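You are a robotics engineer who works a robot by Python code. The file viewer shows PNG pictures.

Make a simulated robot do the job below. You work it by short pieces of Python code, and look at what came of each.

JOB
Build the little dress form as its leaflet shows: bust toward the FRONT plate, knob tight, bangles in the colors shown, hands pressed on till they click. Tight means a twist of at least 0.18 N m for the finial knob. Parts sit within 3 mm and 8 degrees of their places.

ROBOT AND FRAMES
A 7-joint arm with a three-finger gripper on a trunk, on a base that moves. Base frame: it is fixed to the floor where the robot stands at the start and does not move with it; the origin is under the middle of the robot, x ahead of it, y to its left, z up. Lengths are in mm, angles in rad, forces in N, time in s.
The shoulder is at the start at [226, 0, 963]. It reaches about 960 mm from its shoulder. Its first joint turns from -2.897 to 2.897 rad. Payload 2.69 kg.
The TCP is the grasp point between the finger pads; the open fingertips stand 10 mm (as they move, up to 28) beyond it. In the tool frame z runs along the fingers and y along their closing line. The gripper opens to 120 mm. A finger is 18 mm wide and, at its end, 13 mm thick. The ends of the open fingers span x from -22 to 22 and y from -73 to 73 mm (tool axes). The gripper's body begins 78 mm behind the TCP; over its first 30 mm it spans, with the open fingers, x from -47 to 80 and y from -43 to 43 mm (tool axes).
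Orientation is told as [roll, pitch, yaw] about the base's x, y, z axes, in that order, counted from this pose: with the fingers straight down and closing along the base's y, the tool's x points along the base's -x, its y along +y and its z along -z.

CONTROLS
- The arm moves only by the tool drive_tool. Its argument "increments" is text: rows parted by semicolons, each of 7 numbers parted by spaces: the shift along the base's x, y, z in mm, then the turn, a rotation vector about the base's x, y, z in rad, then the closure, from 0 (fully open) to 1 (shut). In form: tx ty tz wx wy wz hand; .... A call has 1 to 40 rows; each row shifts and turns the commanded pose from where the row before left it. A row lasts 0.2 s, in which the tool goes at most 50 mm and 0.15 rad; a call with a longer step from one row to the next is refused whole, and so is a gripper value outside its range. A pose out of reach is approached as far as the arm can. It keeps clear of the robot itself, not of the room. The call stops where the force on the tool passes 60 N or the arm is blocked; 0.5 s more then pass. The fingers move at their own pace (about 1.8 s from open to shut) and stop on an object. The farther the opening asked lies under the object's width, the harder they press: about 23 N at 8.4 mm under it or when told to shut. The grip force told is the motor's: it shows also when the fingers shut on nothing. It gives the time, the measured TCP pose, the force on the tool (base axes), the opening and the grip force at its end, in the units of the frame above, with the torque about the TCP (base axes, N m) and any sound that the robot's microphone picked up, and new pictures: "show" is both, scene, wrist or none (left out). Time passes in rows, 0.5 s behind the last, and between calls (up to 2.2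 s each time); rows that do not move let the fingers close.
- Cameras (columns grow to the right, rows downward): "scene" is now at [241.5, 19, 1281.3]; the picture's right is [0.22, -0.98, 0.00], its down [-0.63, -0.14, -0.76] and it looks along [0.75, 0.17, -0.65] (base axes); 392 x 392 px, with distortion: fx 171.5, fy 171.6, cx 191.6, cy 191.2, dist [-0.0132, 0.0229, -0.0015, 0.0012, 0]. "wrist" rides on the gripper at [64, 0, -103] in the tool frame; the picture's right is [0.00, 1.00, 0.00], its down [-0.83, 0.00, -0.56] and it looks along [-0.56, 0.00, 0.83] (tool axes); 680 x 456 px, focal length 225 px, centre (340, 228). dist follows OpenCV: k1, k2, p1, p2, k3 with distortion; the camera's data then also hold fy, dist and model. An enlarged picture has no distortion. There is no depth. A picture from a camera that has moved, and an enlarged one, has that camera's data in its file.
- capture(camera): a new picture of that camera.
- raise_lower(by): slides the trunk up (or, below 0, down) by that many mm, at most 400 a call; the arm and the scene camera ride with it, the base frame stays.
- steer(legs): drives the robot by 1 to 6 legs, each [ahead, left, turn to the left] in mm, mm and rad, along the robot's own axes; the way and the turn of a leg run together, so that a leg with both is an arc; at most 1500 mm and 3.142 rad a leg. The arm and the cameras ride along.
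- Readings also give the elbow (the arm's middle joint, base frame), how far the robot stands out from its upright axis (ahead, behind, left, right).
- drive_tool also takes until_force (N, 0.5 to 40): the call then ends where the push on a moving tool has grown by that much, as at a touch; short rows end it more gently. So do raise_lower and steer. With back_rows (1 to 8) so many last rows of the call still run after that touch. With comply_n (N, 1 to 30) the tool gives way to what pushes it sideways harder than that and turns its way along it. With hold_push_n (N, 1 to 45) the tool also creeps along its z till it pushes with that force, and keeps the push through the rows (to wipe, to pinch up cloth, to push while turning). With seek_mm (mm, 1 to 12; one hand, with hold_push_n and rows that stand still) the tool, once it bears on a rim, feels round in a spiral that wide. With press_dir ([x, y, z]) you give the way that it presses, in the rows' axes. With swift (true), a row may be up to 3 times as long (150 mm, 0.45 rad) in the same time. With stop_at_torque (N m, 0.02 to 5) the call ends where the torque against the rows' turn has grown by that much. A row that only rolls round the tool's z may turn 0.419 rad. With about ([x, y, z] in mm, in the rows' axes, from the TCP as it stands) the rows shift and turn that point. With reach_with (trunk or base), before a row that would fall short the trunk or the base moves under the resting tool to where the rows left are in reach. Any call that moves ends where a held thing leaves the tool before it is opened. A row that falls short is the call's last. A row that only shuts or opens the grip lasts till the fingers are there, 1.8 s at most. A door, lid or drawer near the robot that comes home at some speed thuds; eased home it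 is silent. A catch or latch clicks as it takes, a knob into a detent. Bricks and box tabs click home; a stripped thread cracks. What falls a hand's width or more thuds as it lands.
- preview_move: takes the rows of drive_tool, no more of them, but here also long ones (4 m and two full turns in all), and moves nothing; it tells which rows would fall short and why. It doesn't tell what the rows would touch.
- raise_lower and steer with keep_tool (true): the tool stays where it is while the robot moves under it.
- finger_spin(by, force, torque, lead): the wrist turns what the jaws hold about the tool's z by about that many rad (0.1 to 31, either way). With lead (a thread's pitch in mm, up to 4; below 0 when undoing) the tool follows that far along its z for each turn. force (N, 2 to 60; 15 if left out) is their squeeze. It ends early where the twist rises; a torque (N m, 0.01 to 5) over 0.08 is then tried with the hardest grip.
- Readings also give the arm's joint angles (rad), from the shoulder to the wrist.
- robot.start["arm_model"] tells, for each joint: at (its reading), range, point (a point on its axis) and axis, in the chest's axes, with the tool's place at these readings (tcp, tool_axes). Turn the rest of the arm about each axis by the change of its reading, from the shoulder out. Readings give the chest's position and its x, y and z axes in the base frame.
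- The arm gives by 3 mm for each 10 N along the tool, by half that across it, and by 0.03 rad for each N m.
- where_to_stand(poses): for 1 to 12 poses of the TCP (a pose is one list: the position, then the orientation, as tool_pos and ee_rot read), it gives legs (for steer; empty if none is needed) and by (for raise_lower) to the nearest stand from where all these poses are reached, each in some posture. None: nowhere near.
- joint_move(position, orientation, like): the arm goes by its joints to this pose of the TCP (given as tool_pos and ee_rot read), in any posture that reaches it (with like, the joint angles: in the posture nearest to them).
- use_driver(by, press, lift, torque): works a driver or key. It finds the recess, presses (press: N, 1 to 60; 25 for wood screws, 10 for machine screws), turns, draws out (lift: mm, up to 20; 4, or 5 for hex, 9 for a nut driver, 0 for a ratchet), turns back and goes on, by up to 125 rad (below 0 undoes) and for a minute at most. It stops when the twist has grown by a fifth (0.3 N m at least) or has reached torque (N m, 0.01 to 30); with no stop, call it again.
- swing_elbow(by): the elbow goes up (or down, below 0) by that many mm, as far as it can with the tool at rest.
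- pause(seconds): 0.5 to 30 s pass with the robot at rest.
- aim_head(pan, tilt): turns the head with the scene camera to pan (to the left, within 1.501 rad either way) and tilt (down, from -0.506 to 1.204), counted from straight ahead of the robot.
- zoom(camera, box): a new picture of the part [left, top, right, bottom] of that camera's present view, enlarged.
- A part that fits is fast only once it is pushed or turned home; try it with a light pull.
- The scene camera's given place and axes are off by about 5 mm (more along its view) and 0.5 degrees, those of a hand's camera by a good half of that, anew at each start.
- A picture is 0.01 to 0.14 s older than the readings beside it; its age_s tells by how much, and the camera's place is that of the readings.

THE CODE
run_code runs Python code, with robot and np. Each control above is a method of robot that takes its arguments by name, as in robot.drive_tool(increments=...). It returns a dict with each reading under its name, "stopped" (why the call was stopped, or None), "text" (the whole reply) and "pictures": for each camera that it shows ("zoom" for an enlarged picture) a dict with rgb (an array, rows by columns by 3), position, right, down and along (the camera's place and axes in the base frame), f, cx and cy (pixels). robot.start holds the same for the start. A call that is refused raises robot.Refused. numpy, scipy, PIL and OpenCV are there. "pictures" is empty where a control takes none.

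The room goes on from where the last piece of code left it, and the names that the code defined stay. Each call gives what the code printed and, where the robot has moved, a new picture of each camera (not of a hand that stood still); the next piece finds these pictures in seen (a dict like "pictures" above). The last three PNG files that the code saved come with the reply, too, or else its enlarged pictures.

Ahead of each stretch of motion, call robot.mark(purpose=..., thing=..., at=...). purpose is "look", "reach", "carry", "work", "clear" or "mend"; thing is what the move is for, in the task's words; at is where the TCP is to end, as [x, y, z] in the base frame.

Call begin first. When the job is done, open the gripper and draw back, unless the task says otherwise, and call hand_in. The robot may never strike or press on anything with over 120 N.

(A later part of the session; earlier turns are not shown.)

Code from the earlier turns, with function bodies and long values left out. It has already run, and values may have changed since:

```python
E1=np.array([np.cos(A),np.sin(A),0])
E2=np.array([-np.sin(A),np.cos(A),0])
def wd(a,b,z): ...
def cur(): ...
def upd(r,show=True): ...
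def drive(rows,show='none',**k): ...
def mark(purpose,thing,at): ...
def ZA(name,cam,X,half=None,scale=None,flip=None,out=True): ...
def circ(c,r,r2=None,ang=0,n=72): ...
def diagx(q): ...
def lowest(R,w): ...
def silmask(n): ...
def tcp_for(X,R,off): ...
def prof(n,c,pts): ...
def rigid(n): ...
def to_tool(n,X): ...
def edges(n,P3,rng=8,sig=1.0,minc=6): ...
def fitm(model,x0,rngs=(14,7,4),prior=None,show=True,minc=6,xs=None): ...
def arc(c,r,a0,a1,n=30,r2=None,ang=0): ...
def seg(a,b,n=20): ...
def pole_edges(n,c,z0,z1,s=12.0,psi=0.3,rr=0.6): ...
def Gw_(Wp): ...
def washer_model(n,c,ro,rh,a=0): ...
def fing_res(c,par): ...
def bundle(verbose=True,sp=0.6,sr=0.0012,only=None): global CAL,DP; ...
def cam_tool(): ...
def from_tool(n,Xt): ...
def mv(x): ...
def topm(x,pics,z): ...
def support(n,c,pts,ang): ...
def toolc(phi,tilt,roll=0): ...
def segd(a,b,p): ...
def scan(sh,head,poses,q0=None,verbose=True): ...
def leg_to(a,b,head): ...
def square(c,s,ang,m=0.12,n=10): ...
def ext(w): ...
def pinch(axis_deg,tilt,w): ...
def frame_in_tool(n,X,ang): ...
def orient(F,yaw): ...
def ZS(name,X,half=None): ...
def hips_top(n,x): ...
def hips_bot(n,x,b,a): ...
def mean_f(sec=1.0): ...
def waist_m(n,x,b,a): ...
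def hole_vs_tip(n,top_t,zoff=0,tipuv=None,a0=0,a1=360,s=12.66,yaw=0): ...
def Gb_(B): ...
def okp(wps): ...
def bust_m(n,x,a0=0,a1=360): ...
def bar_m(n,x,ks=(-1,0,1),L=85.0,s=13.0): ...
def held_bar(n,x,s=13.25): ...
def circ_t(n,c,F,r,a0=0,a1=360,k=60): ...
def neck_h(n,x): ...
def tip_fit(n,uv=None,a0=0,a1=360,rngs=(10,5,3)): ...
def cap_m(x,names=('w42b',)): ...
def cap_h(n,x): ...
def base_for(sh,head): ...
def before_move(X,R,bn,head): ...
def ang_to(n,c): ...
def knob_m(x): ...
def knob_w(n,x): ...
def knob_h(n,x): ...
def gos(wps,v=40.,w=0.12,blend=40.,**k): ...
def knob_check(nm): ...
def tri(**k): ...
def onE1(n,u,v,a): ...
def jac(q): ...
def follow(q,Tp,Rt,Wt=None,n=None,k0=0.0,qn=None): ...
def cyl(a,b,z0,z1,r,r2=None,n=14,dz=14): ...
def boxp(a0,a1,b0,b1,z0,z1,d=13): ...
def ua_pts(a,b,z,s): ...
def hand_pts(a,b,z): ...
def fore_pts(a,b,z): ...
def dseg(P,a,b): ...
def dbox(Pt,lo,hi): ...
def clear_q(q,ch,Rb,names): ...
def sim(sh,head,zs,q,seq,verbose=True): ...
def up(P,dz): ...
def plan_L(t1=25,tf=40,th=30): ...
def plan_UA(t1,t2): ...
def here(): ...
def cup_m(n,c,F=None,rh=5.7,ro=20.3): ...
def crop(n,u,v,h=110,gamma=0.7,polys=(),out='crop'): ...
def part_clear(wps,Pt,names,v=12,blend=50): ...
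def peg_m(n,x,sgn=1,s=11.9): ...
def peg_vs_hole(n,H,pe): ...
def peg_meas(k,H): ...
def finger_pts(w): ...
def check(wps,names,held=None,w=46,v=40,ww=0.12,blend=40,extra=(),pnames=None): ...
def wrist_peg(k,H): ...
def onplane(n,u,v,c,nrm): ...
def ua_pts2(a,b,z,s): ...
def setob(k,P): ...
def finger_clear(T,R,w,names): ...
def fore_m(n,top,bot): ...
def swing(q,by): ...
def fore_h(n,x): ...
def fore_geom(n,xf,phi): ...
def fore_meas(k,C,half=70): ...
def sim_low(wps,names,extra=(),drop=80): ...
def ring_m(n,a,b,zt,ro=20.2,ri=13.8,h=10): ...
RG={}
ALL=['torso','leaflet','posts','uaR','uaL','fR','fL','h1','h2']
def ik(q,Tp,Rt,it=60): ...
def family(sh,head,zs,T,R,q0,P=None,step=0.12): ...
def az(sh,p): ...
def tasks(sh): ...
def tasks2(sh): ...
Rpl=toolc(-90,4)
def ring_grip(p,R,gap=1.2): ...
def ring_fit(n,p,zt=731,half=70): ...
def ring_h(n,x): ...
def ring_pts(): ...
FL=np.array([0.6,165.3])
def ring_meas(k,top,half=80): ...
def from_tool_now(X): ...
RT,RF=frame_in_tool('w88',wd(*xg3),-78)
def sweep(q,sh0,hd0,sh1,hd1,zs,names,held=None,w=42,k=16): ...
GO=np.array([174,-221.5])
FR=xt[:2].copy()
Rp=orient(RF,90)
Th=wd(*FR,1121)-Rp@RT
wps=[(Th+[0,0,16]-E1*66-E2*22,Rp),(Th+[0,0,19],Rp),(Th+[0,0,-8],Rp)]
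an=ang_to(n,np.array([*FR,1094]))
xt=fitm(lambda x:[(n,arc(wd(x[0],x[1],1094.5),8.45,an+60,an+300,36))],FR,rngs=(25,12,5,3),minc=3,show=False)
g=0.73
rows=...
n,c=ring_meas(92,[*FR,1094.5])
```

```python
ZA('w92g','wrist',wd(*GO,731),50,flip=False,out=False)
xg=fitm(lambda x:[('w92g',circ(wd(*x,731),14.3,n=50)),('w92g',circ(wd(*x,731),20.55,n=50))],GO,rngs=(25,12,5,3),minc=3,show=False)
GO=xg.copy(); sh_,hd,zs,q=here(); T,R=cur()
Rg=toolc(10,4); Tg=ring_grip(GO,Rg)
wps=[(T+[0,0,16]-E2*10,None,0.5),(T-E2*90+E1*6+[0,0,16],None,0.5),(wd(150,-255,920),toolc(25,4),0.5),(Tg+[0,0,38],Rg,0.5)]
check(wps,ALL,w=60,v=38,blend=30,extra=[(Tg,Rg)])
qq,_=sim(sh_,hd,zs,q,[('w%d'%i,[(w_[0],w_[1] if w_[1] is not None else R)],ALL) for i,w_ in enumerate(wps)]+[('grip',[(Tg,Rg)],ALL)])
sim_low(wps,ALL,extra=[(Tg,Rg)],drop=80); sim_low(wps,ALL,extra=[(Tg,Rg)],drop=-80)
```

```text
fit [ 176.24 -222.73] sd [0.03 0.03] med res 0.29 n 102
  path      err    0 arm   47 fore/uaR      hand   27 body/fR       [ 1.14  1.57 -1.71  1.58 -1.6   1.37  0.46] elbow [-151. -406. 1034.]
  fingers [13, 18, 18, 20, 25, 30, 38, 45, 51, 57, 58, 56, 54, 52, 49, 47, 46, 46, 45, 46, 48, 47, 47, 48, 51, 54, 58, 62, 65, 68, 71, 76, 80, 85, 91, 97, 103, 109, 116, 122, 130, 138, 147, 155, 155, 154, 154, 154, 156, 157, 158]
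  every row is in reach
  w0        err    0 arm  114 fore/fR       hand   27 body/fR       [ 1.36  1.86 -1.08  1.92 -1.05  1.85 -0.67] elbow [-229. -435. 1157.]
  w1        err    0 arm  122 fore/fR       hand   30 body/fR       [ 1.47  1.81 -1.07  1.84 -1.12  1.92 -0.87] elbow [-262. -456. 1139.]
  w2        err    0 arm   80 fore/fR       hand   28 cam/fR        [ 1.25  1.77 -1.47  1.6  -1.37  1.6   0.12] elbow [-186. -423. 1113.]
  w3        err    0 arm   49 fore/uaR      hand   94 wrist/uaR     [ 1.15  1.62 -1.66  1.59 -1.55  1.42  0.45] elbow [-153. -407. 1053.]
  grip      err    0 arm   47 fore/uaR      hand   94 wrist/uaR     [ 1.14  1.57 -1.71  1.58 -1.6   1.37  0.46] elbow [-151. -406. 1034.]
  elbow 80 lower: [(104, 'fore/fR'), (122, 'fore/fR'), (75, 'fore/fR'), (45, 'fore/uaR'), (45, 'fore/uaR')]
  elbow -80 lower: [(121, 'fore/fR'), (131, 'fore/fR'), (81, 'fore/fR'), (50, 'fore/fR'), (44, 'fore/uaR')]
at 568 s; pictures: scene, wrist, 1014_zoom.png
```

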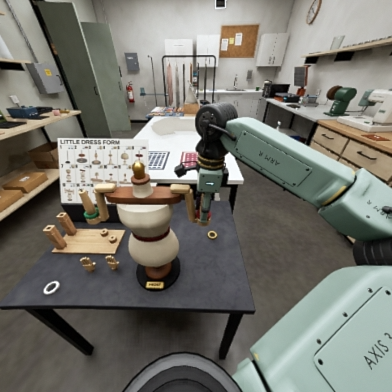

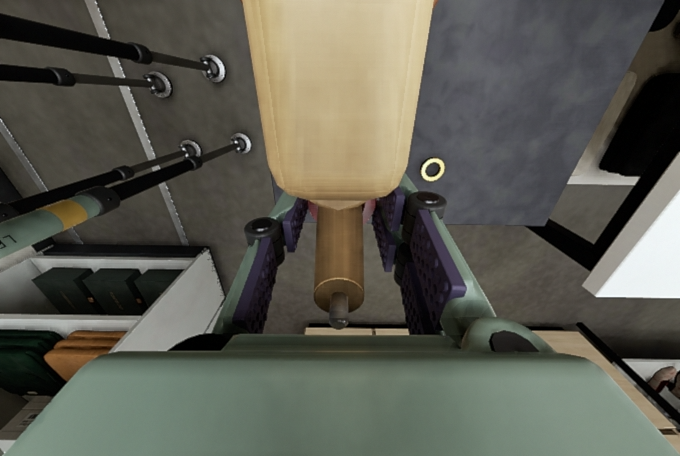

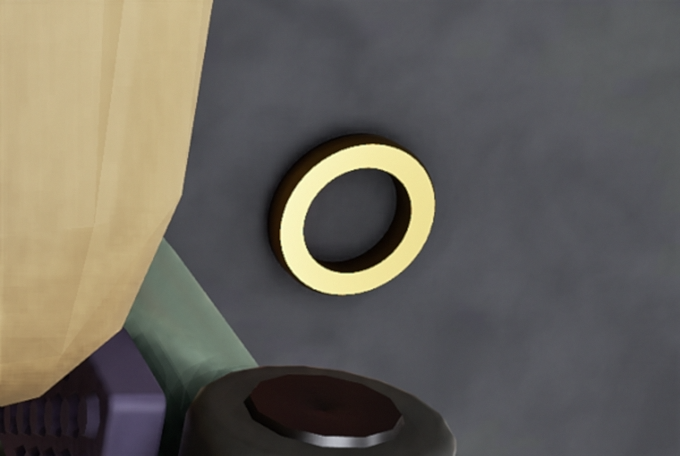

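```python
wps=[(T+[0,0,16]-E2*10,None,0.5),(T-E2*98+E1*6+[0,0,18],None,0.5),(wd(155,-260,930),toolc(25,4),0.5),(Tg+[0,0,38],Rg,0.5)]
mark('clear','red bangle',wps[1][0])
r=drive([[0,0,0,0,0,0,0.5]]); assert r['opening']>55
mark('reach','gold bangle',Tg)
r=gos(wps,v=38,blend=30)
xg=ring_fit('w93',GO)
ZS('s93',wd(*FR,1040),33)
```

```text
t 568.6 tb [   4.3 -164.5 1040.6] rot [-0.001, 0.074, -1.123] F [-0.2, -0.8, 0.1] M [-0.01, 0.01, -0.01] open 59.6 gf 0.1 stop None
   q [1.346, 1.848, -1.103, 1.95, -1.073, 1.82, -0.642] elbow [-222. -432. 1152.] trunk [-616.0, -2.0] {'mean force': [0.06, -0.17, 0.15], "joints allow a turn about the tool's z of": [0.698, -2.443]}
t 572.8 tb [ 175.3 -223.   786.6] rot [0.002, 0.063, -2.525] F [-0.6, 0.0, -0.2] M [-0.04, 0.0, 0.0] open 59.6 gf 0.0 stop None
   q [1.124, 1.719, -1.759, 1.581, -1.452, 1.325, 0.442] elbow [-148. -400. 1087.] trunk [-616.0, -2.0] {"joints allow a turn about the tool's z of": [2.793, -3.316]}
fit [ 175.06 -221.89  731.15] sd [0.05 0.02 0.14] med res 0.58 n 102
at 573 s; pictures: scene, wrist, w93.png, s93.png
```

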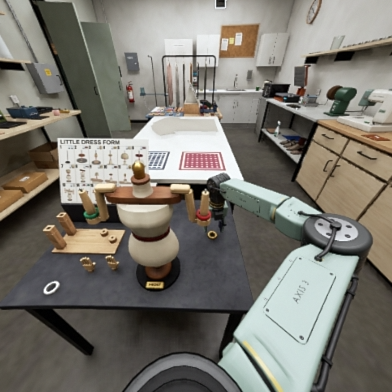

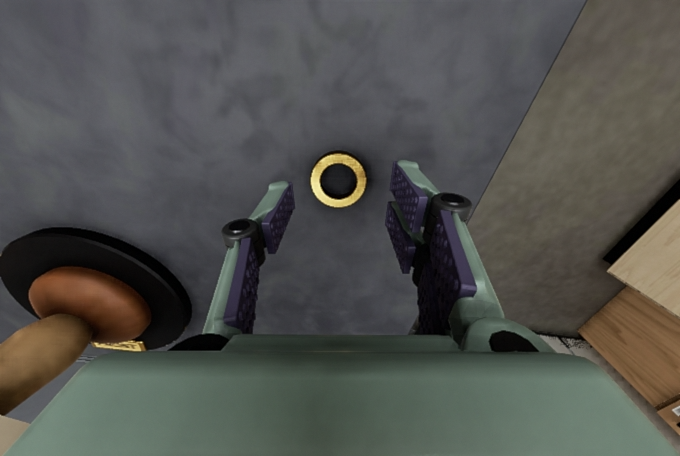

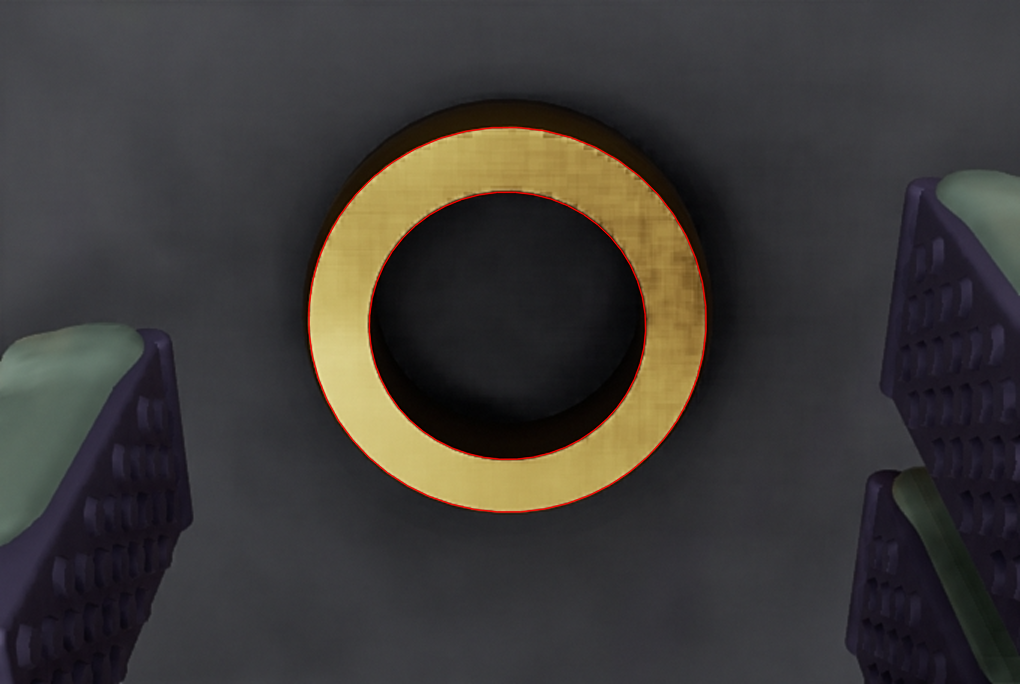

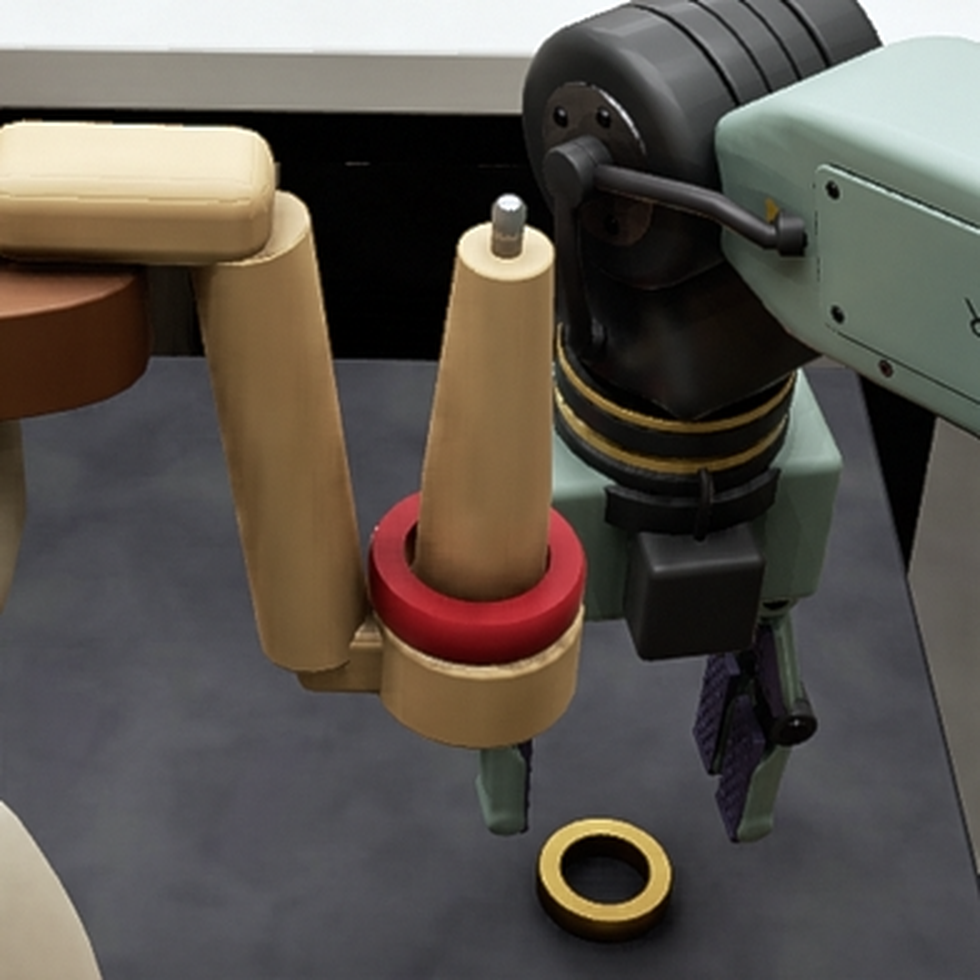

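```python
Tg=ring_grip(xg[:2],Rg,2.6)+0.8*Rg[:,0]*-1
r=gos([(Tg,Rg,0.5)],v=14,until_force=3)
xg2=ring_fit('w94',xg[:2],half=90); o=to_tool('w94',wd(*xg2)); print(o, 'tip',cur()[0][2]+lowest(cur()[1],42))
if abs(o[0])<2.6 and abs(o[1])<3 and o[2]<21:
    r=drive([[0,0,0,0,0,0,0.73]])
    xg3=ring_fit('w95',xg2[:2],half=90)
    RT,RF=frame_in_tool('w95',wd(*xg3),10); print(RT,RF)
```

```text
t 574.8 tb [ 171.5 -223.   751.4] rot [0.002, 0.066, -2.532] F [-0.4, -0.1, 0.1] M [-0.03, 0.0, 0.01] open 59.6 gf 0.2 stop None
   q [1.121, 1.676, -1.806, 1.587, -1.499, 1.276, 0.463] elbow [-150. -401. 1066.] trunk [-616.0, -2.0] {"joints allow a turn about the tool's z of": [2.793, -3.316]}
fit [ 174.33 -221.54  730.77] sd [0.05 0.03 0.12] med res 0.58 n 102
[ 1.479 -1.293 22.108] tip 723.0616028624239
at 575 s; pictures: scene, wrist, w94.png
```

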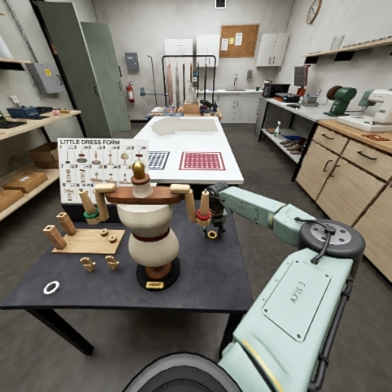

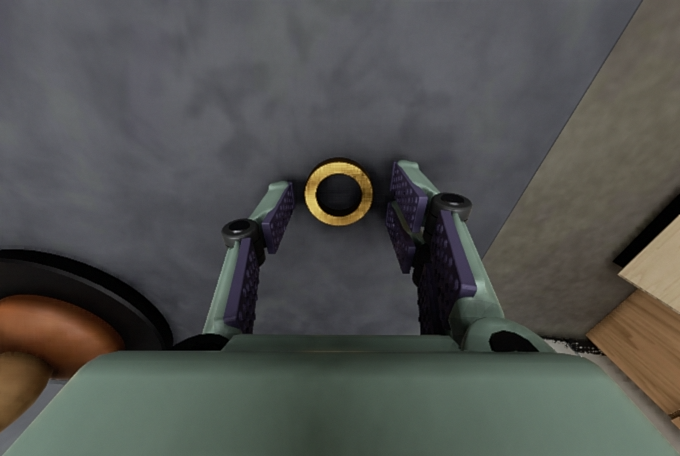

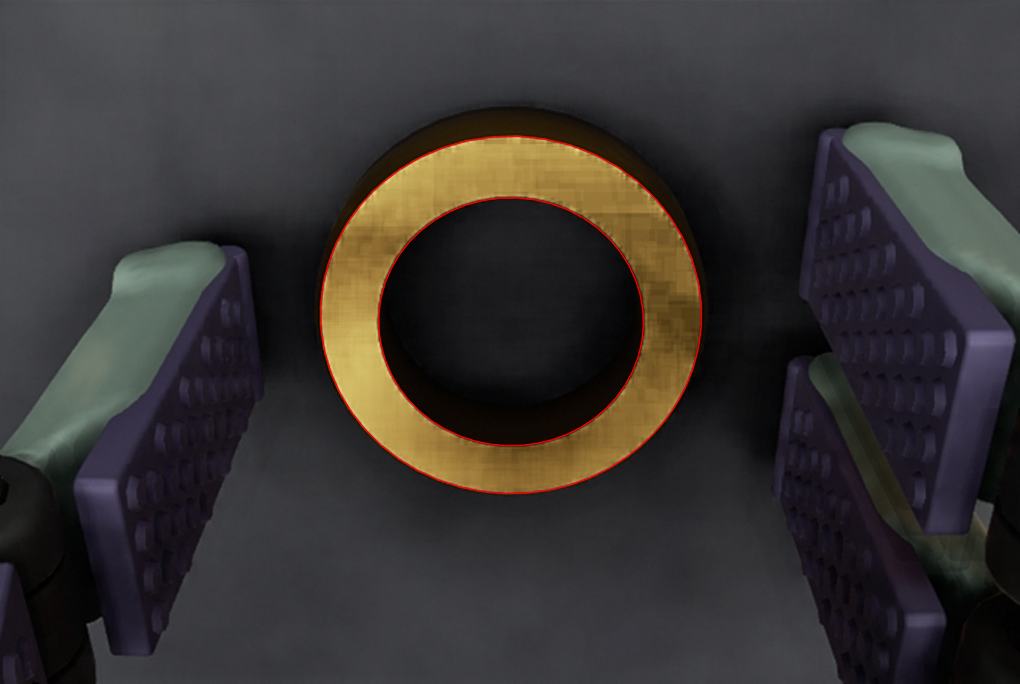

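```python
T,R=cur(); d=R[:,0]*1.2-R[:,1]*1.0; d[2]=-2.1
r=drive([list(d)+[0,0,0,0.56],[0,0,0,0,0,0,0.73]])
xg3=ring_fit('w95',xg2[:2],half=90)
RT,RF=frame_in_tool('w95',wd(*xg3),10); print(RT,RF)
```

```text
t 575.7 tb [ 172.6 -221.8  750.1] rot [0.004, 0.076, -2.535] F [0.3, -1.0, -0.2] M [-0.02, -0.02, 0.03] open 41.7 gf 20.7 stop None
   q [1.122, 1.674, -1.81, 1.59, -1.508, 1.265, 0.469] elbow [-149. -401. 1071.] trunk [-616.0, -2.0] {"joints allow a turn about the tool's z of": [2.793, -3.316]}
fit [ 174.95 -222.67  731.24] sd [0.06 0.03 0.13] med res 0.62 n 102
[ 0.276  0.282 19.551] [[ 0.997  0.001  0.073]
 [ 0.001 -1.     0.004]
 [ 0.073 -0.004 -0.997]]
at 576 s; pictures: scene, wrist, w95.png
```

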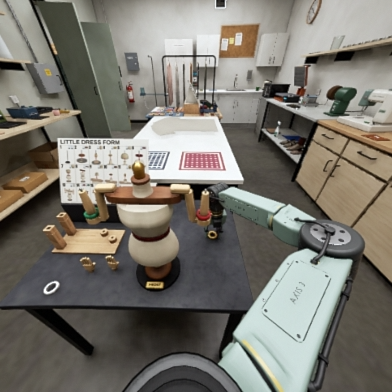

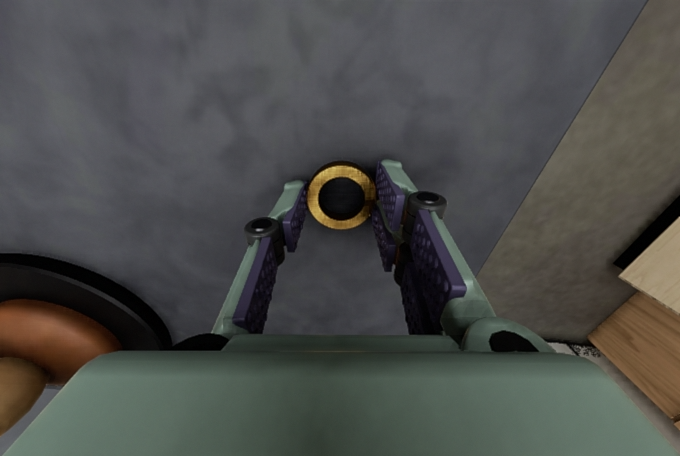

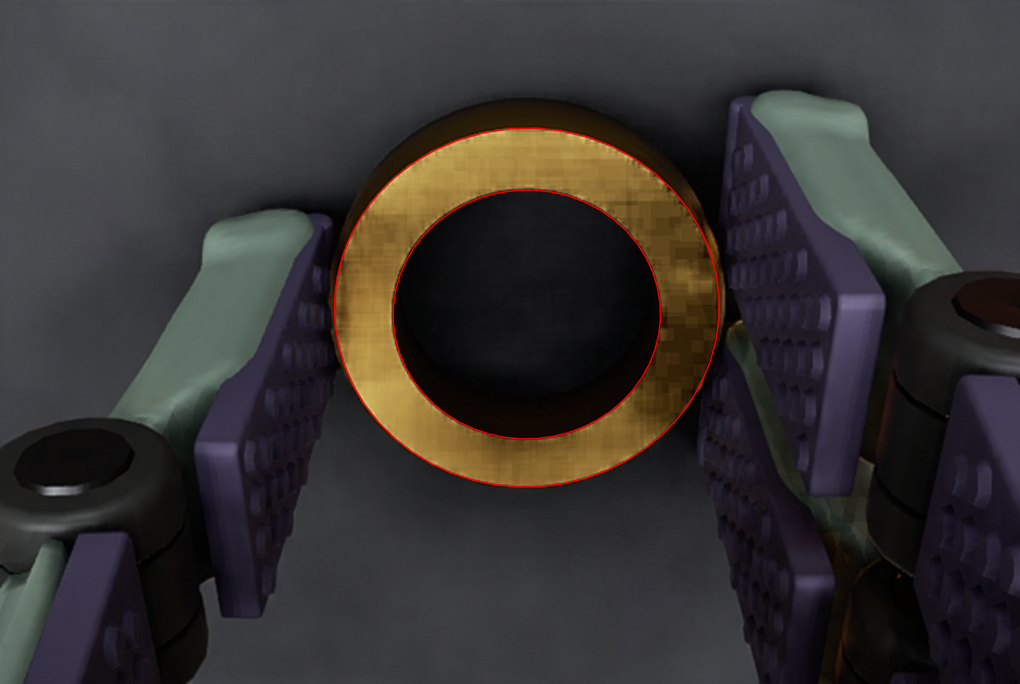

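```python
sh_,hd,zs,q=here(); T,R=cur()
for shD,hdD,trav,ph in (((-385,310),-15,(-105,-225,1090),-45),((-400,310),-15,(-105,-215,1090),-45),((-385,320),-20,(-100,-215,1090),-45)):
    print(shD,hdD)
    Rt=toolc(ph,4)
    P=[(T+[0,0,90]-E2*10,R),(wd(130,-285,960),toolc(0,4)),(wd(0,-295,1060),toolc(-25,4)),(wd(*trav),Rt)]
    qq,_=sim(sh_,hd,zs,q,[('lift',P,ALL)])
    sweep(qq,sh_,hd,shD,hdD,zs,ALL)
    Rw=toolc(-65,4); Tw=ring_grip(RG['white'],Rw)
    sim(shD,hdD,zs,qq,[('hover',[(wd(*FL,1158),Rpl),(wd(*FL,1140),Rpl)],ALL),('down',[(wd(*FL,1050),Rpl)],ALL),('out',[(wd(FL[0],FL[1]+85,1062),Rpl),(wd(-60,360,900),Rw)],ALL),('white',[(Tw,Rw)],ALL),
      ('cross',[(Tw+[0,0,120],Rw),(wd(-120,160,1060),Rw),(wd(-115,-110,1140),Rpl)],ALL),('Rhi',[(wd(*FR,1158),Rpl),(wd(*FR,1140),Rpl)],ALL),('Rlo',[(wd(*FR,1050),Rpl)],ALL)])
```

```text
(-385, 310) -15
  lift      err    0 arm   47 fore/uaR      hand   65 body/fR       [ 1.91  2.16 -0.91  2.15 -0.79  1.68  1.47] elbow [-405. -420. 1257.]
  sweep: arm 150 hand 92 fingers 65; base e1 -638..-603; ends TCP [-169.  104. 1090.] phi -71
  hover     err    0 arm  149 fore/torso    hand   78 cam/torso     [ 1.12  2.14 -1.11  1.7  -0.97  1.92  2.11] elbow [-299.   26. 1245.]
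  down      err    0 arm  101 fore/uaL      hand   20 body/fL       [ 1.16  2.03 -1.2   1.9  -1.07  1.77  2.18] elbow [-304.    2. 1209.]
  out       err    0 arm   81 fore/fL       hand   25 body/fL       [ 0.8   1.99 -1.41  2.36 -1.21  1.44  2.43] elbow [-196.   41. 1189.]
  white     err    0 arm   31 upper/torso   hand   50 cam/h1        [ 0.66  1.83 -1.86  2.45 -1.66  1.25  2.65] elbow [-146.   52. 1122.]
  cross     err    0 arm   46 upper/torso   hand   44 cam/fL        [ 1.53  2.01 -1.14  1.42 -1.22  2.01  1.37] elbow [-423.   -8. 1205.]
  Rhi       err    0 arm  117 fore/torso    hand   92 box/torso     [ 1.07  2.07 -1.43  0.8  -1.35  1.98  1.12] elbow [-277.   13. 1214.]
  Rlo       err    0 arm   84 fore/torso    hand   12 body/uaR      [ 1.2   1.95 -1.43  1.1  -1.36  1.84  1.25] elbow [-315.  -18. 1174.]
(-400, 310) -15
  lift      err    0 arm   47 fore/uaR      hand   65 body/fR       [ 1.89  2.16 -0.91  2.16 -0.79  1.68  1.5 ] elbow [-398. -421. 1257.]
  sweep: arm 154 hand 90 fingers 69; base e1 -645..-611; ends TCP [-180.  113. 1090.] phi -71
  hover     err    0 arm  149 fore/torso    hand   83 cam/torso     [ 1.08  2.14 -1.14  1.66 -1.    1.92  2.1 ] elbow [-301.   30. 1244.]
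  down      err    0 arm  101 fore/uaL      hand   20 body/fL       [ 1.11  2.03 -1.23  1.86 -1.08  1.77  2.17] elbow [-306.    5. 1208.]
  out       err    0 arm   82 fore/fL       hand   25 body/fL       [ 0.78  1.97 -1.43  2.32 -1.23  1.45  2.41] elbow [-203.   43. 1182.]
  white     err    0 arm   39 upper/torso   hand   50 cam/h1        [ 0.65  1.81 -1.85  2.4  -1.65  1.27  2.61] elbow [-159.   51. 1114.]
  cross     err    0 arm   52 upper/torso   hand   44 cam/fL        [ 1.48  2.02 -1.16  1.39 -1.24  2.01  1.37] elbow [-424.   -9. 1206.]
  Rhi       err    0 arm  114 fore/torso    hand   92 box/torso     [ 1.    2.07 -1.47  0.72 -1.36  1.97  1.09] elbow [-272.   22. 1214.]
  Rlo       err    0 arm   84 fore/torso    hand   12 body/uaR      [ 1.15  1.95 -1.46  1.04 -1.36  1.83  1.24] elbow [-313.  -13. 1175.]
(-385, 320) -20
  lift      err    0 arm   47 fore/uaR      hand   65 body/fR       [ 1.87  2.16 -0.92  2.15 -0.8   1.68  1.5 ] elbow [-392. -421. 1257.]
  sweep: arm 154 hand 86 fingers 64; base e1 -643..-597; ends TCP [-179.  102. 1090.] phi -76
  hover     err    0 arm  151 fore/torso    hand   80 cam/torso     [ 1.05  2.14 -1.11  1.69 -0.98  1.91  2.08] elbow [-303.   35. 1245.]
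  down      err    0 arm  101 fore/uaL      hand   20 body/fL       [ 1.09  2.03 -1.21  1.89 -1.07  1.77  2.15] elbow [-309.   11. 1209.]
  out       err    0 arm   84 fore/fL       hand   25 body/fL       [ 0.75  1.98 -1.41  2.37 -1.21  1.44  2.41] elbow [-205.   45. 1188.]
  white     err    0 arm   39 upper/torso   hand   50 cam/h1        [ 0.61  1.83 -1.86  2.45 -1.66  1.25  2.62] elbow [-155.   53. 1120.]
  cross     err    0 arm   54 upper/torso   hand   44 cam/fL        [ 1.43  2.02 -1.15  1.39 -1.24  2.01  1.34] elbow [-420.    1. 1205.]
  Rhi       err    0 arm  112 fore/torso    hand   92 box/torso     [ 0.95  2.07 -1.45  0.74 -1.36  1.98  1.07] elbow [-268.   26. 1214.]
  Rlo       err    0 arm   82 fore/torso    hand   12 body/uaR      [ 1.1   1.95 -1.45  1.05 -1.36  1.83  1.22] elbow [-310.   -6. 1174.]
at 576 s; pictures: none, as the robot has not moved
```

```python
shD,hdD=(-398,322),-17
Rt=toolc(-55,4)
wps=[(T+[0,0,90]-E2*10,None),(wd(130,-288,960),toolc(0,4)),(wd(0,-298,1055),toolc(-28,4)),(wd(-92,-212,1095),Rt)]
check(wps,ALL,held=ring_pts(),w=42,v=38,blend=60)
qq,_=sim(sh_,hd,zs,q,[('lift',[(w_[0],w_[1] if w_[1] is not None else R) for w_ in wps],ALL)])
sweep(qq,sh_,hd,shD,hdD,zs,ALL)
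```

```text
path      err    0 arm   47 fore/uaR      hand   66 body/fR       [ 1.82  2.16 -0.93  2.11 -0.81  1.71  1.7 ] elbow [-377. -421. 1256.]
  fingers [166, 169, 168, 166, 164, 164, 164, 165, 166, 166, 159, 151, 145, 138, 133, 128, 124, 120, 115, 112, 108, 105, 101, 97, 93, 89, 87, 85, 84, 81, 78, 74, 71, 67, 63, 60, 56, 52, 49, 46, 45, 47, 49, 51, 55, 57, 58]
  held [182, 182, 184, 186, 189, 192, 192, 190, 190, 190, 191, 190, 182, 175, 168, 162, 156, 150, 144, 138, 133, 127, 121, 116, 111, 106, 102, 98, 96, 93, 90, 87, 84, 82, 79, 77, 75, 73, 71, 68, 66, 65, 65, 66, 69, 71, 72]
  every row is in reach
  lift      err    0 arm   47 fore/uaR      hand   66 body/fR       [ 1.82  2.16 -0.93  2.11 -0.81  1.71  1.7 ] elbow [-377. -421. 1256.]
  sweep: arm 148 hand 86 fingers 58; base e1 -646..-611; ends TCP [-172.  114. 1095.] phi -83
at 576 s; pictures: scene, wrist
```

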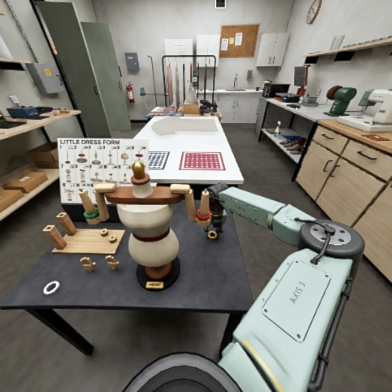

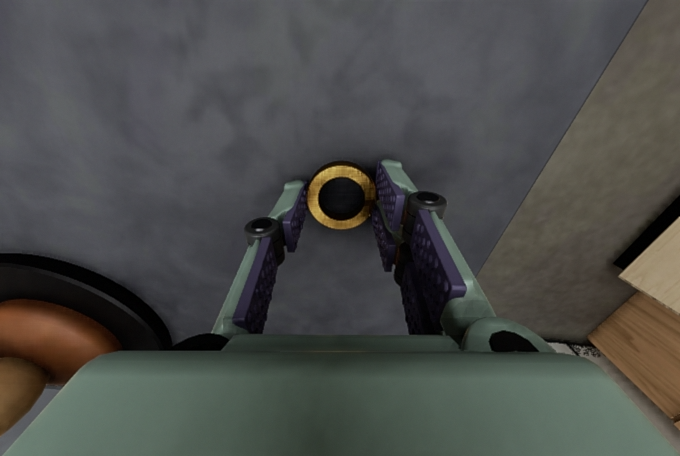

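```python
mark('carry','gold bangle',wd(*FL,1050))
r=gos(wps,v=38,blend=60)
sh_,hd,zs,q=here(); sweep(q,sh_,hd,shD,hdD,zs,ALL)
n='w96'; ZA(n,'wrist',from_tool_now(RT),80,flip=False,out=False)
xh=fitm(lambda x:ring_h(n,x),[0,0,0,0,0],rngs=(12,6,3),xs=[1,1,1,.02,.02],minc=3,prior=lambda x:[x[3]/0.05,x[4]/0.05],show=False)
ZS('s96a',wd(-5,213,760),33); ZS('s96',wd(2,0,1010),70)
```

```text
t 579.5 tb [ -93.4 -211.3 1096. ] rot [-0.006, 0.069, 2.617] F [-0.4, 0.8, -0.3] M [-0.03, 0.04, 0.0] open 42.7 gf 20.7 stop None
   q [1.62, 1.944, -0.864, 2.115, -0.918, 1.922, 1.885] elbow [-318. -452. 1192.] trunk [-616.0, -2.0] {"joints allow a turn about the tool's z of": [0.0, -4.887]}
  sweep: arm 149 hand 86 fingers 57; base e1 -646..-610; ends TCP [-171.  115. 1095.] phi -83
fit [-0.1  -0.06  0.12 -0.    0.  ] sd [0.08 0.03 0.17 0.01 0.01] med res 0.58 n 101
at 580 s; pictures: scene, wrist, s96a.png, s96.png
```

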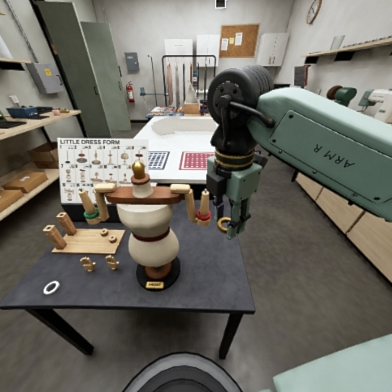

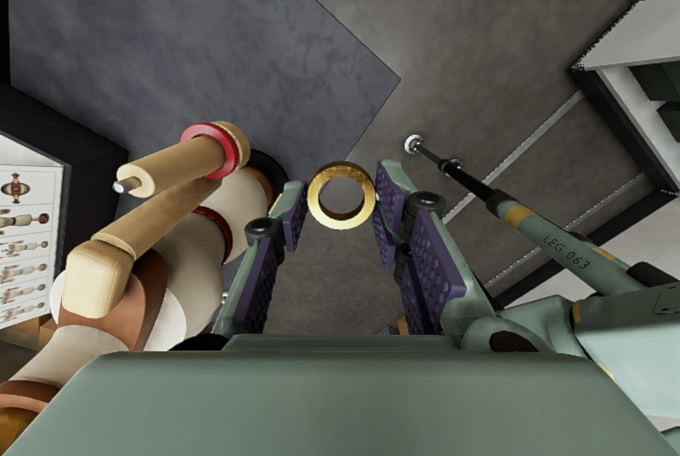

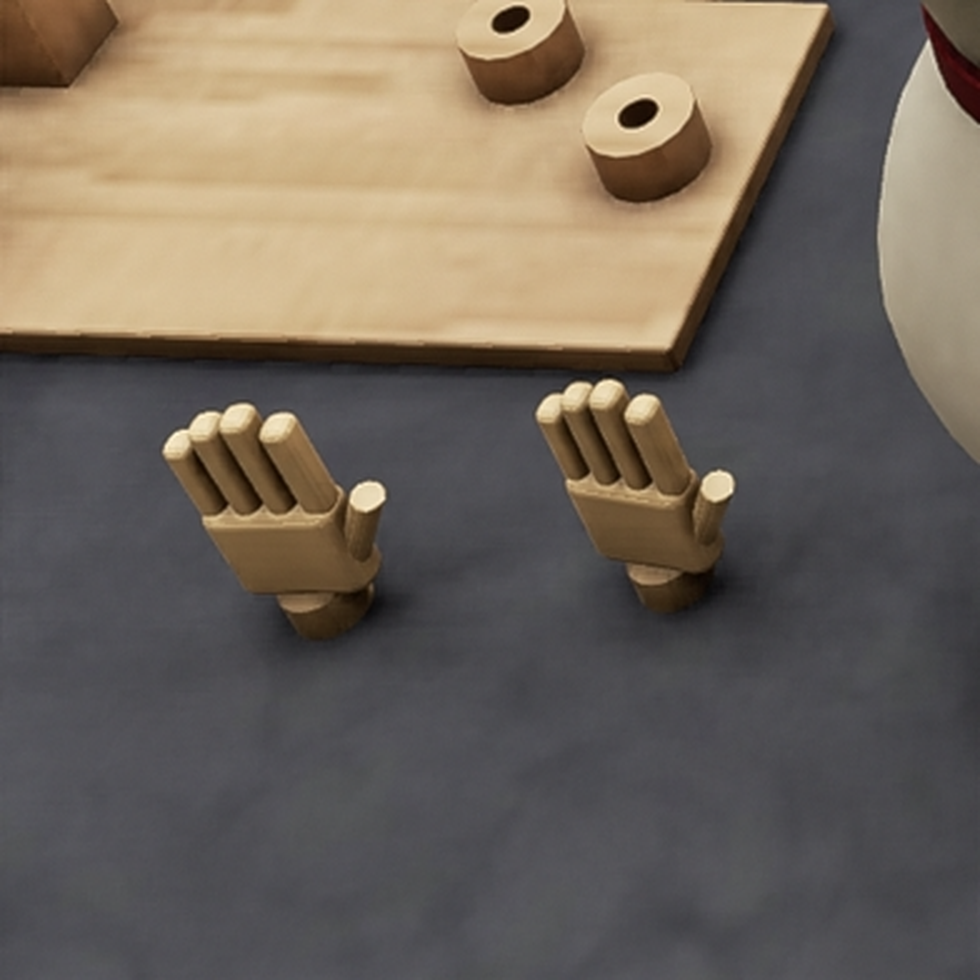

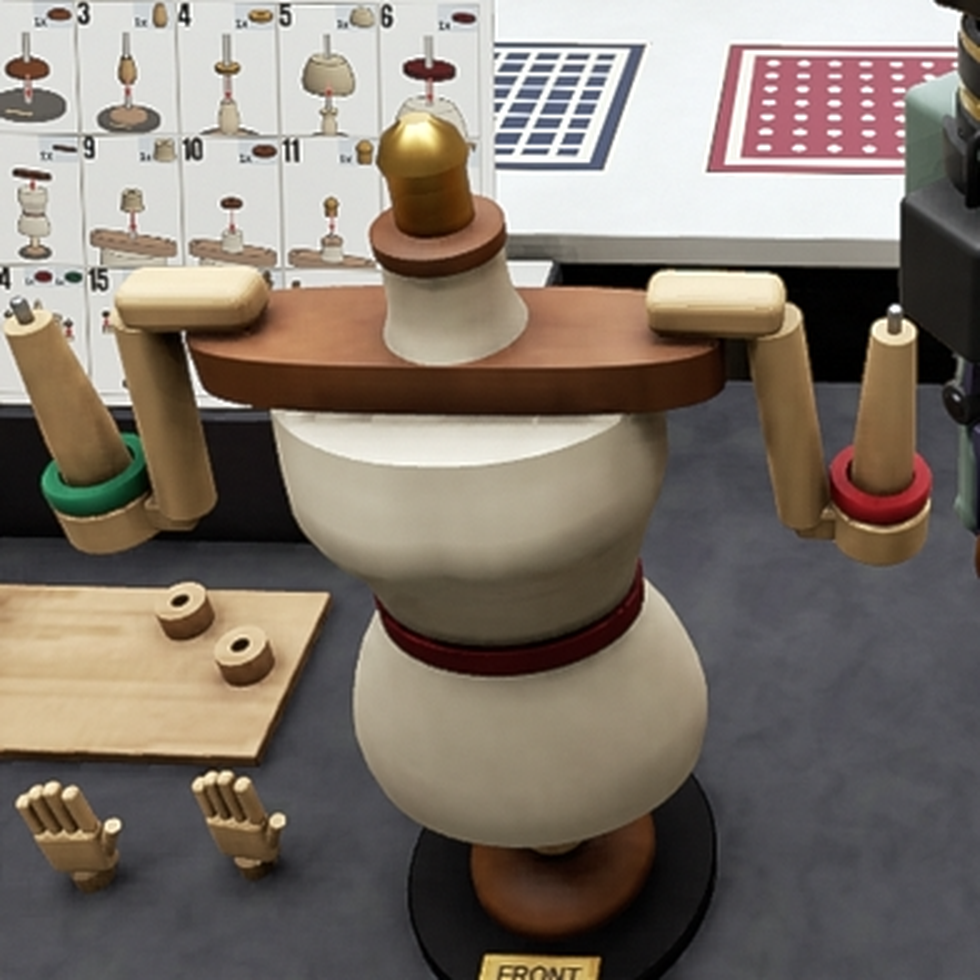

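```python
leg,_=leg_to(*base_for(shD,hdD),hdD); print(leg)
mark('carry','gold bangle',wd(-171,115,1095))
r=upd(robot.steer(legs=[leg])); print(here()[:3])
ZS('s97',wd(*FL,1060),33)
xt=fitm(lambda x:[('s97',circ(wd(x[0],x[1],1094.5),8.45))],[2,166],rngs=(25,12,5,3),minc=3)
FL=np.array([2.0,166.0])
Rp=orient(RF,-90); Th=wd(*FL,1121)-Rp@RT; T,R=cur()
wps=[(Th+[0,0,16]-E1*72-E2*8,Rp),(Th+[0,0,19],Rp),(Th+[0,0,-8],Rp)]
check(wps,ALL,held=ring_pts(),w=42,v=30,blend=22,extra=[(Th-[0,0,91],Rp)])
```

```text
[-34.665351412881755, 567.5068538883493, -0.48537365984045366]
t 584.8 tb [-174.2  106.7 1096.3] rot [-0.006, 0.066, 2.139] F [-0.3, 0.4, -1.4] M [-0.01, 0.04, 0.01] open 42.7 gf 20.3 stop None
   q [1.543, 1.861, -0.829, 2.117, -0.953, 2.009, 1.953] elbow [-464.  -19. 1164.] trunk [-616.0, -2.0] {}
((np.float64(-400.31483107959343), np.float64(311.9653197209507)), np.float64(-17.093182427194638), np.float64(1040.1))
fit [  0.69 166.16] sd [0.11 0.08] med res 0.97 n 53
  path      err    0 arm  100 fore/uaL      hand   20 body/fL       [ 1.07  2.03 -1.24  1.85 -1.09  1.77  2.17] elbow [-303.    8. 1210.]
  fingers [103, 99, 94, 90, 82, 75, 68, 62, 56, 48, 42, 36, 32, 26, 23, 23, 24, 27, 23, 19, 15, 13]
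  held [114, 110, 105, 100, 96, 89, 81, 75, 69, 63, 55, 48, 40, 34, 26, 21, 21, 21, 18, 12, 10, 7]
  every row is in reach
at 585 s; pictures: scene, wrist, s97.png
```

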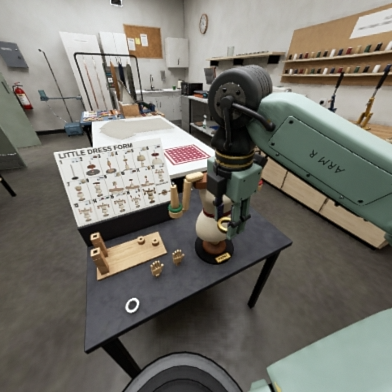

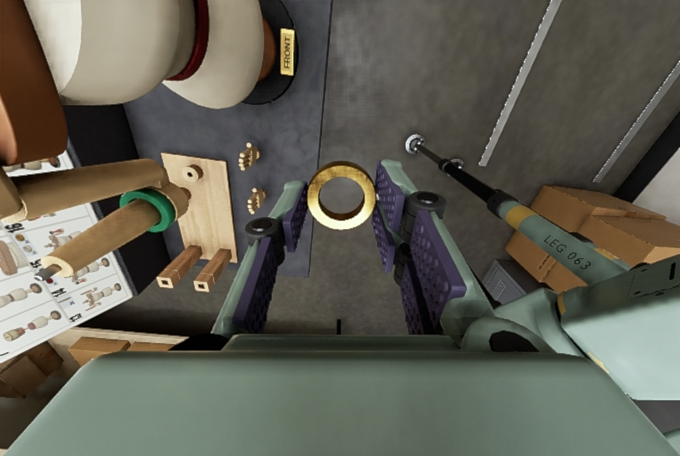

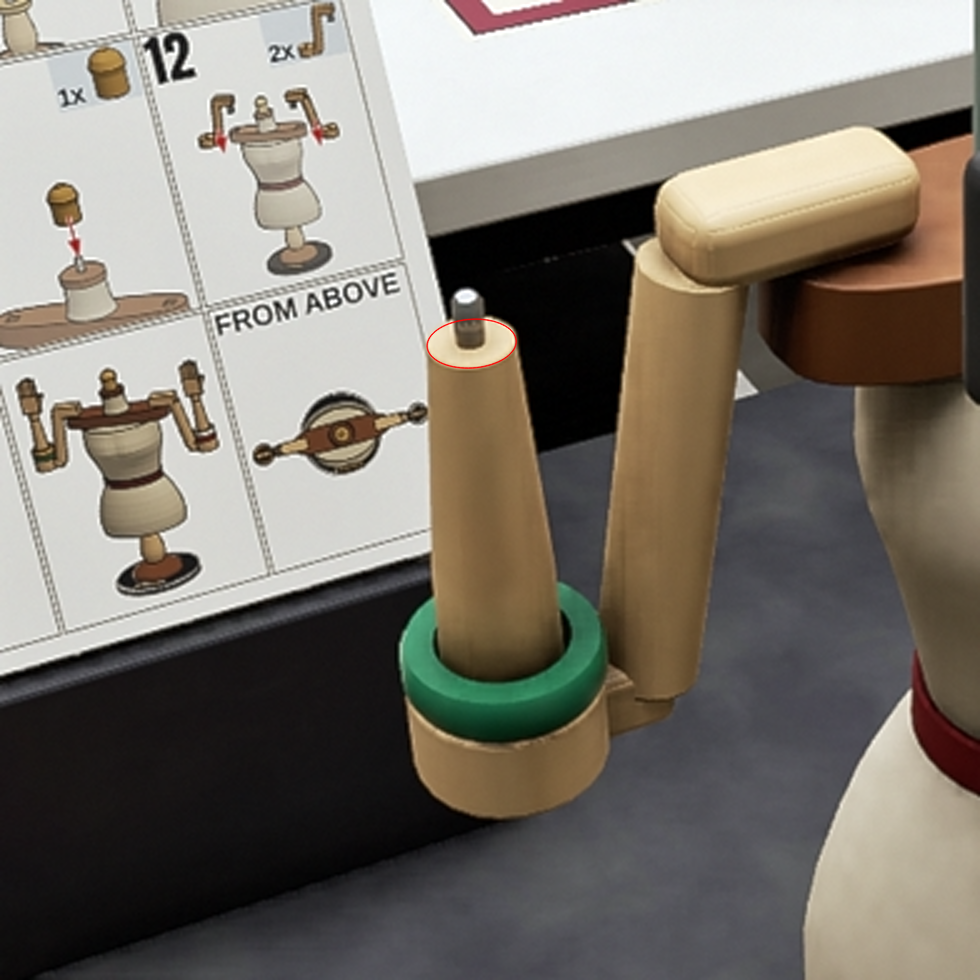

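```python
mark('carry','gold bangle',Th-[0,0,91])
r=gos(wps,v=30,blend=22)
n,c=ring_meas(98,[*FL,1094.5])
an=ang_to(n,np.array([*FL,1094]))
xt=fitm(lambda x:[(n,arc(wd(x[0],x[1],1094.5),8.45,an+90,an+270,36))],FL,rngs=(16,8,3),minc=3,show=False)
```

```text
t 587.2 tb [   4.2  165.5 1135. ] rot [0.002, 0.077, 2.013] F [0.6, -0.2, -0.5] M [0.0, 0.0, 0.0] open 42.2 gf 20.4 stop None
   q [1.016, 2.096, -1.126, 1.658, -1.038, 1.948, 2.117] elbow [-292.   27. 1233.] trunk [-616.0, -2.0] {"joints allow a turn about the tool's z of": [0.873, -5.061]}
fit [-0.09 -0.03  0.05 -0.    0.  ] sd [0.08 0.03 0.18 0.01 0.01] med res 0.58 n 99
ring centre [   3.5  163.  1109.2]
fit [  0.26 165.39] sd [0.03 0.03] med res 0.02 n 36
at 587 s; pictures: scene, wrist, w98.png, s98.png
```

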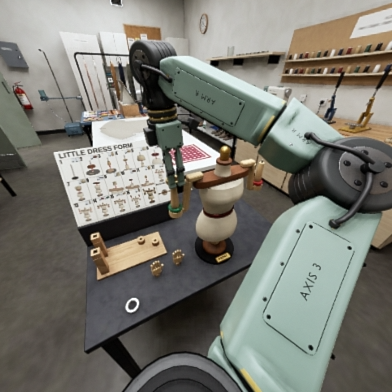

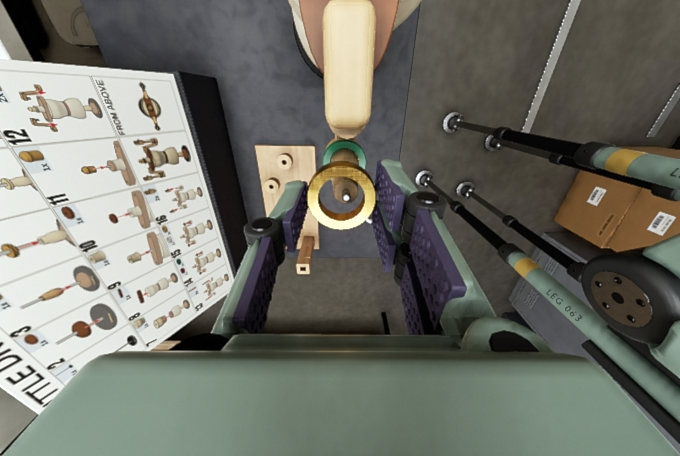

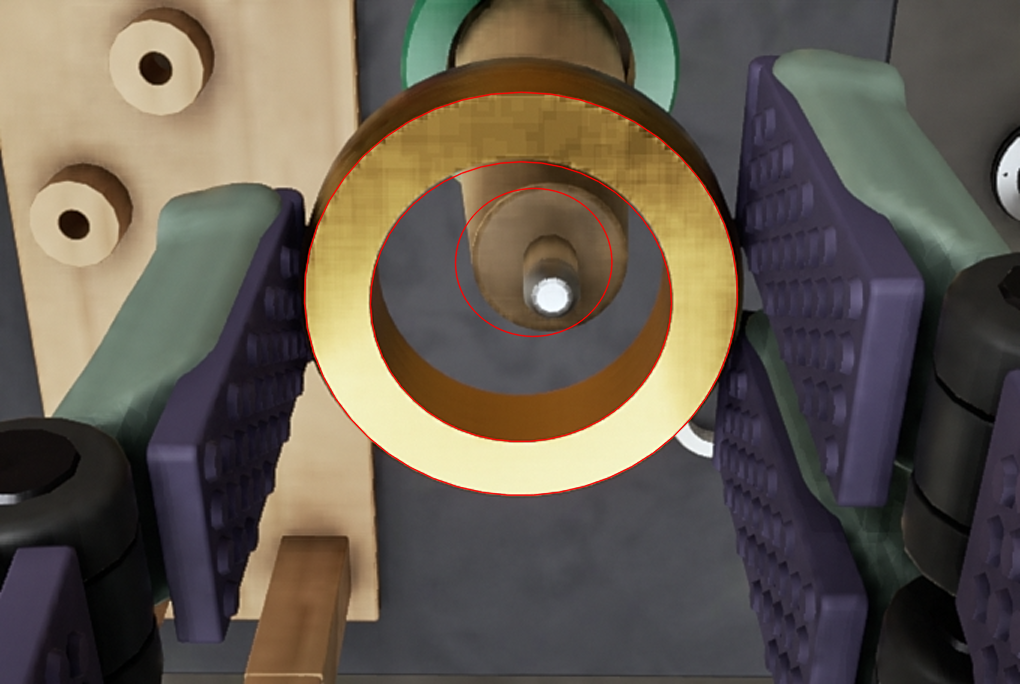

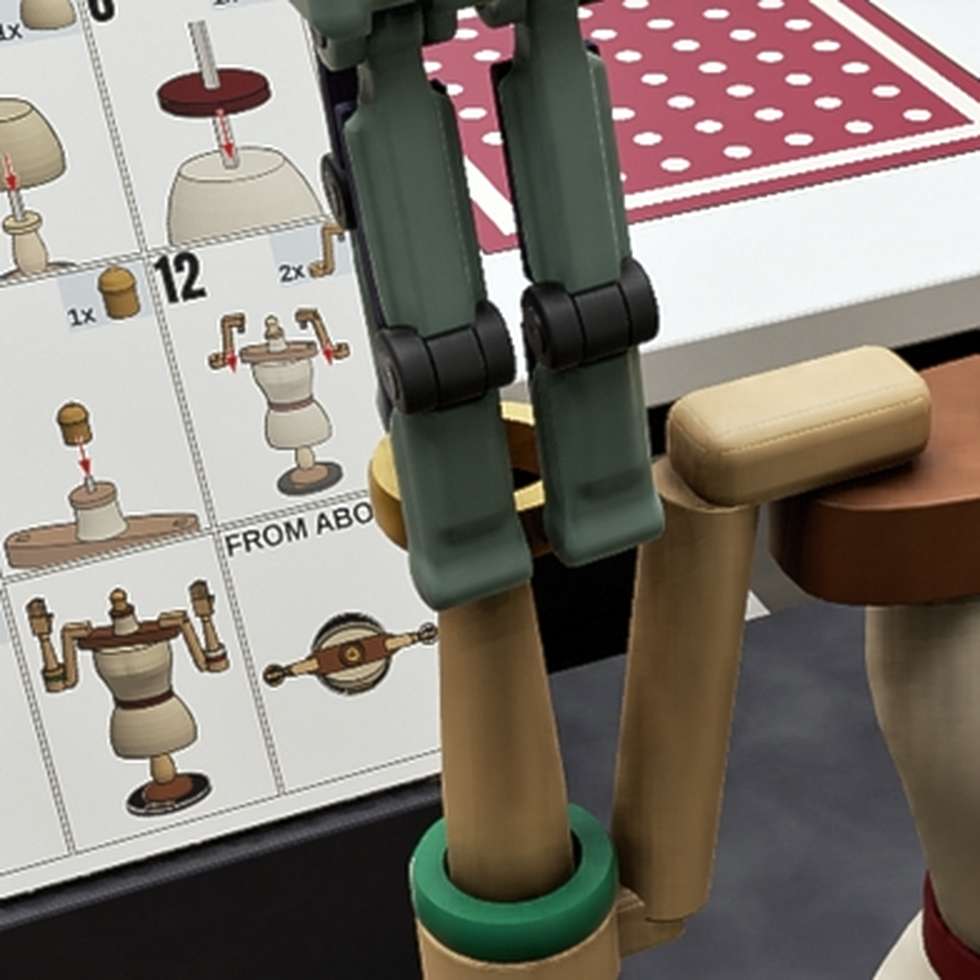

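```python
g=0.73
rows=[list(-1.25*E1+0.55*E2+[0,0,-5])+[0,0,0,g]]*2+[[0,0,-11.3,0,0,0,g]]*6+[[0,0,-3,0,0,0,g]]+[[0,0,-1.5,0,0,0,g]]*6
r=drive(rows,until_force=2.5)
n,c=ring_meas(99,[*xt,1094.5])
```

```text
t 592.0 tb [   0.2  167.9 1051.8] rot [0.005, 0.075, 2.011] F [-0.4, 0.1, -0.6] M [0.0, -0.02, 0.0] open 42.2 gf 20.7 stop stopped in row 14: the force on the tool changed by as much as was asked; the commanded pose now lies on the row's line, as far along as the tool got
   q [1.056, 1.99, -1.204, 1.854, -1.117, 1.822, 2.187] elbow [-298.    5. 1197.] trunk [-616.0, -2.0] {"joints allow a turn about the tool's z of": [0.873, -5.236], 'stopped in row 14': "the force on the tool changed by as much as was asked; the commanded pose now lies on the row's line, as far along as the tool got"}
fit [-0.14 -0.06  0.21 -0.    0.01] sd [0.09 0.03 0.18 0.01 0.01] med res 0.4 n 59
ring centre [  -0.5  165.7 1026.5]
at 592 s; pictures: scene, wrist, w99.png, s99.png
```

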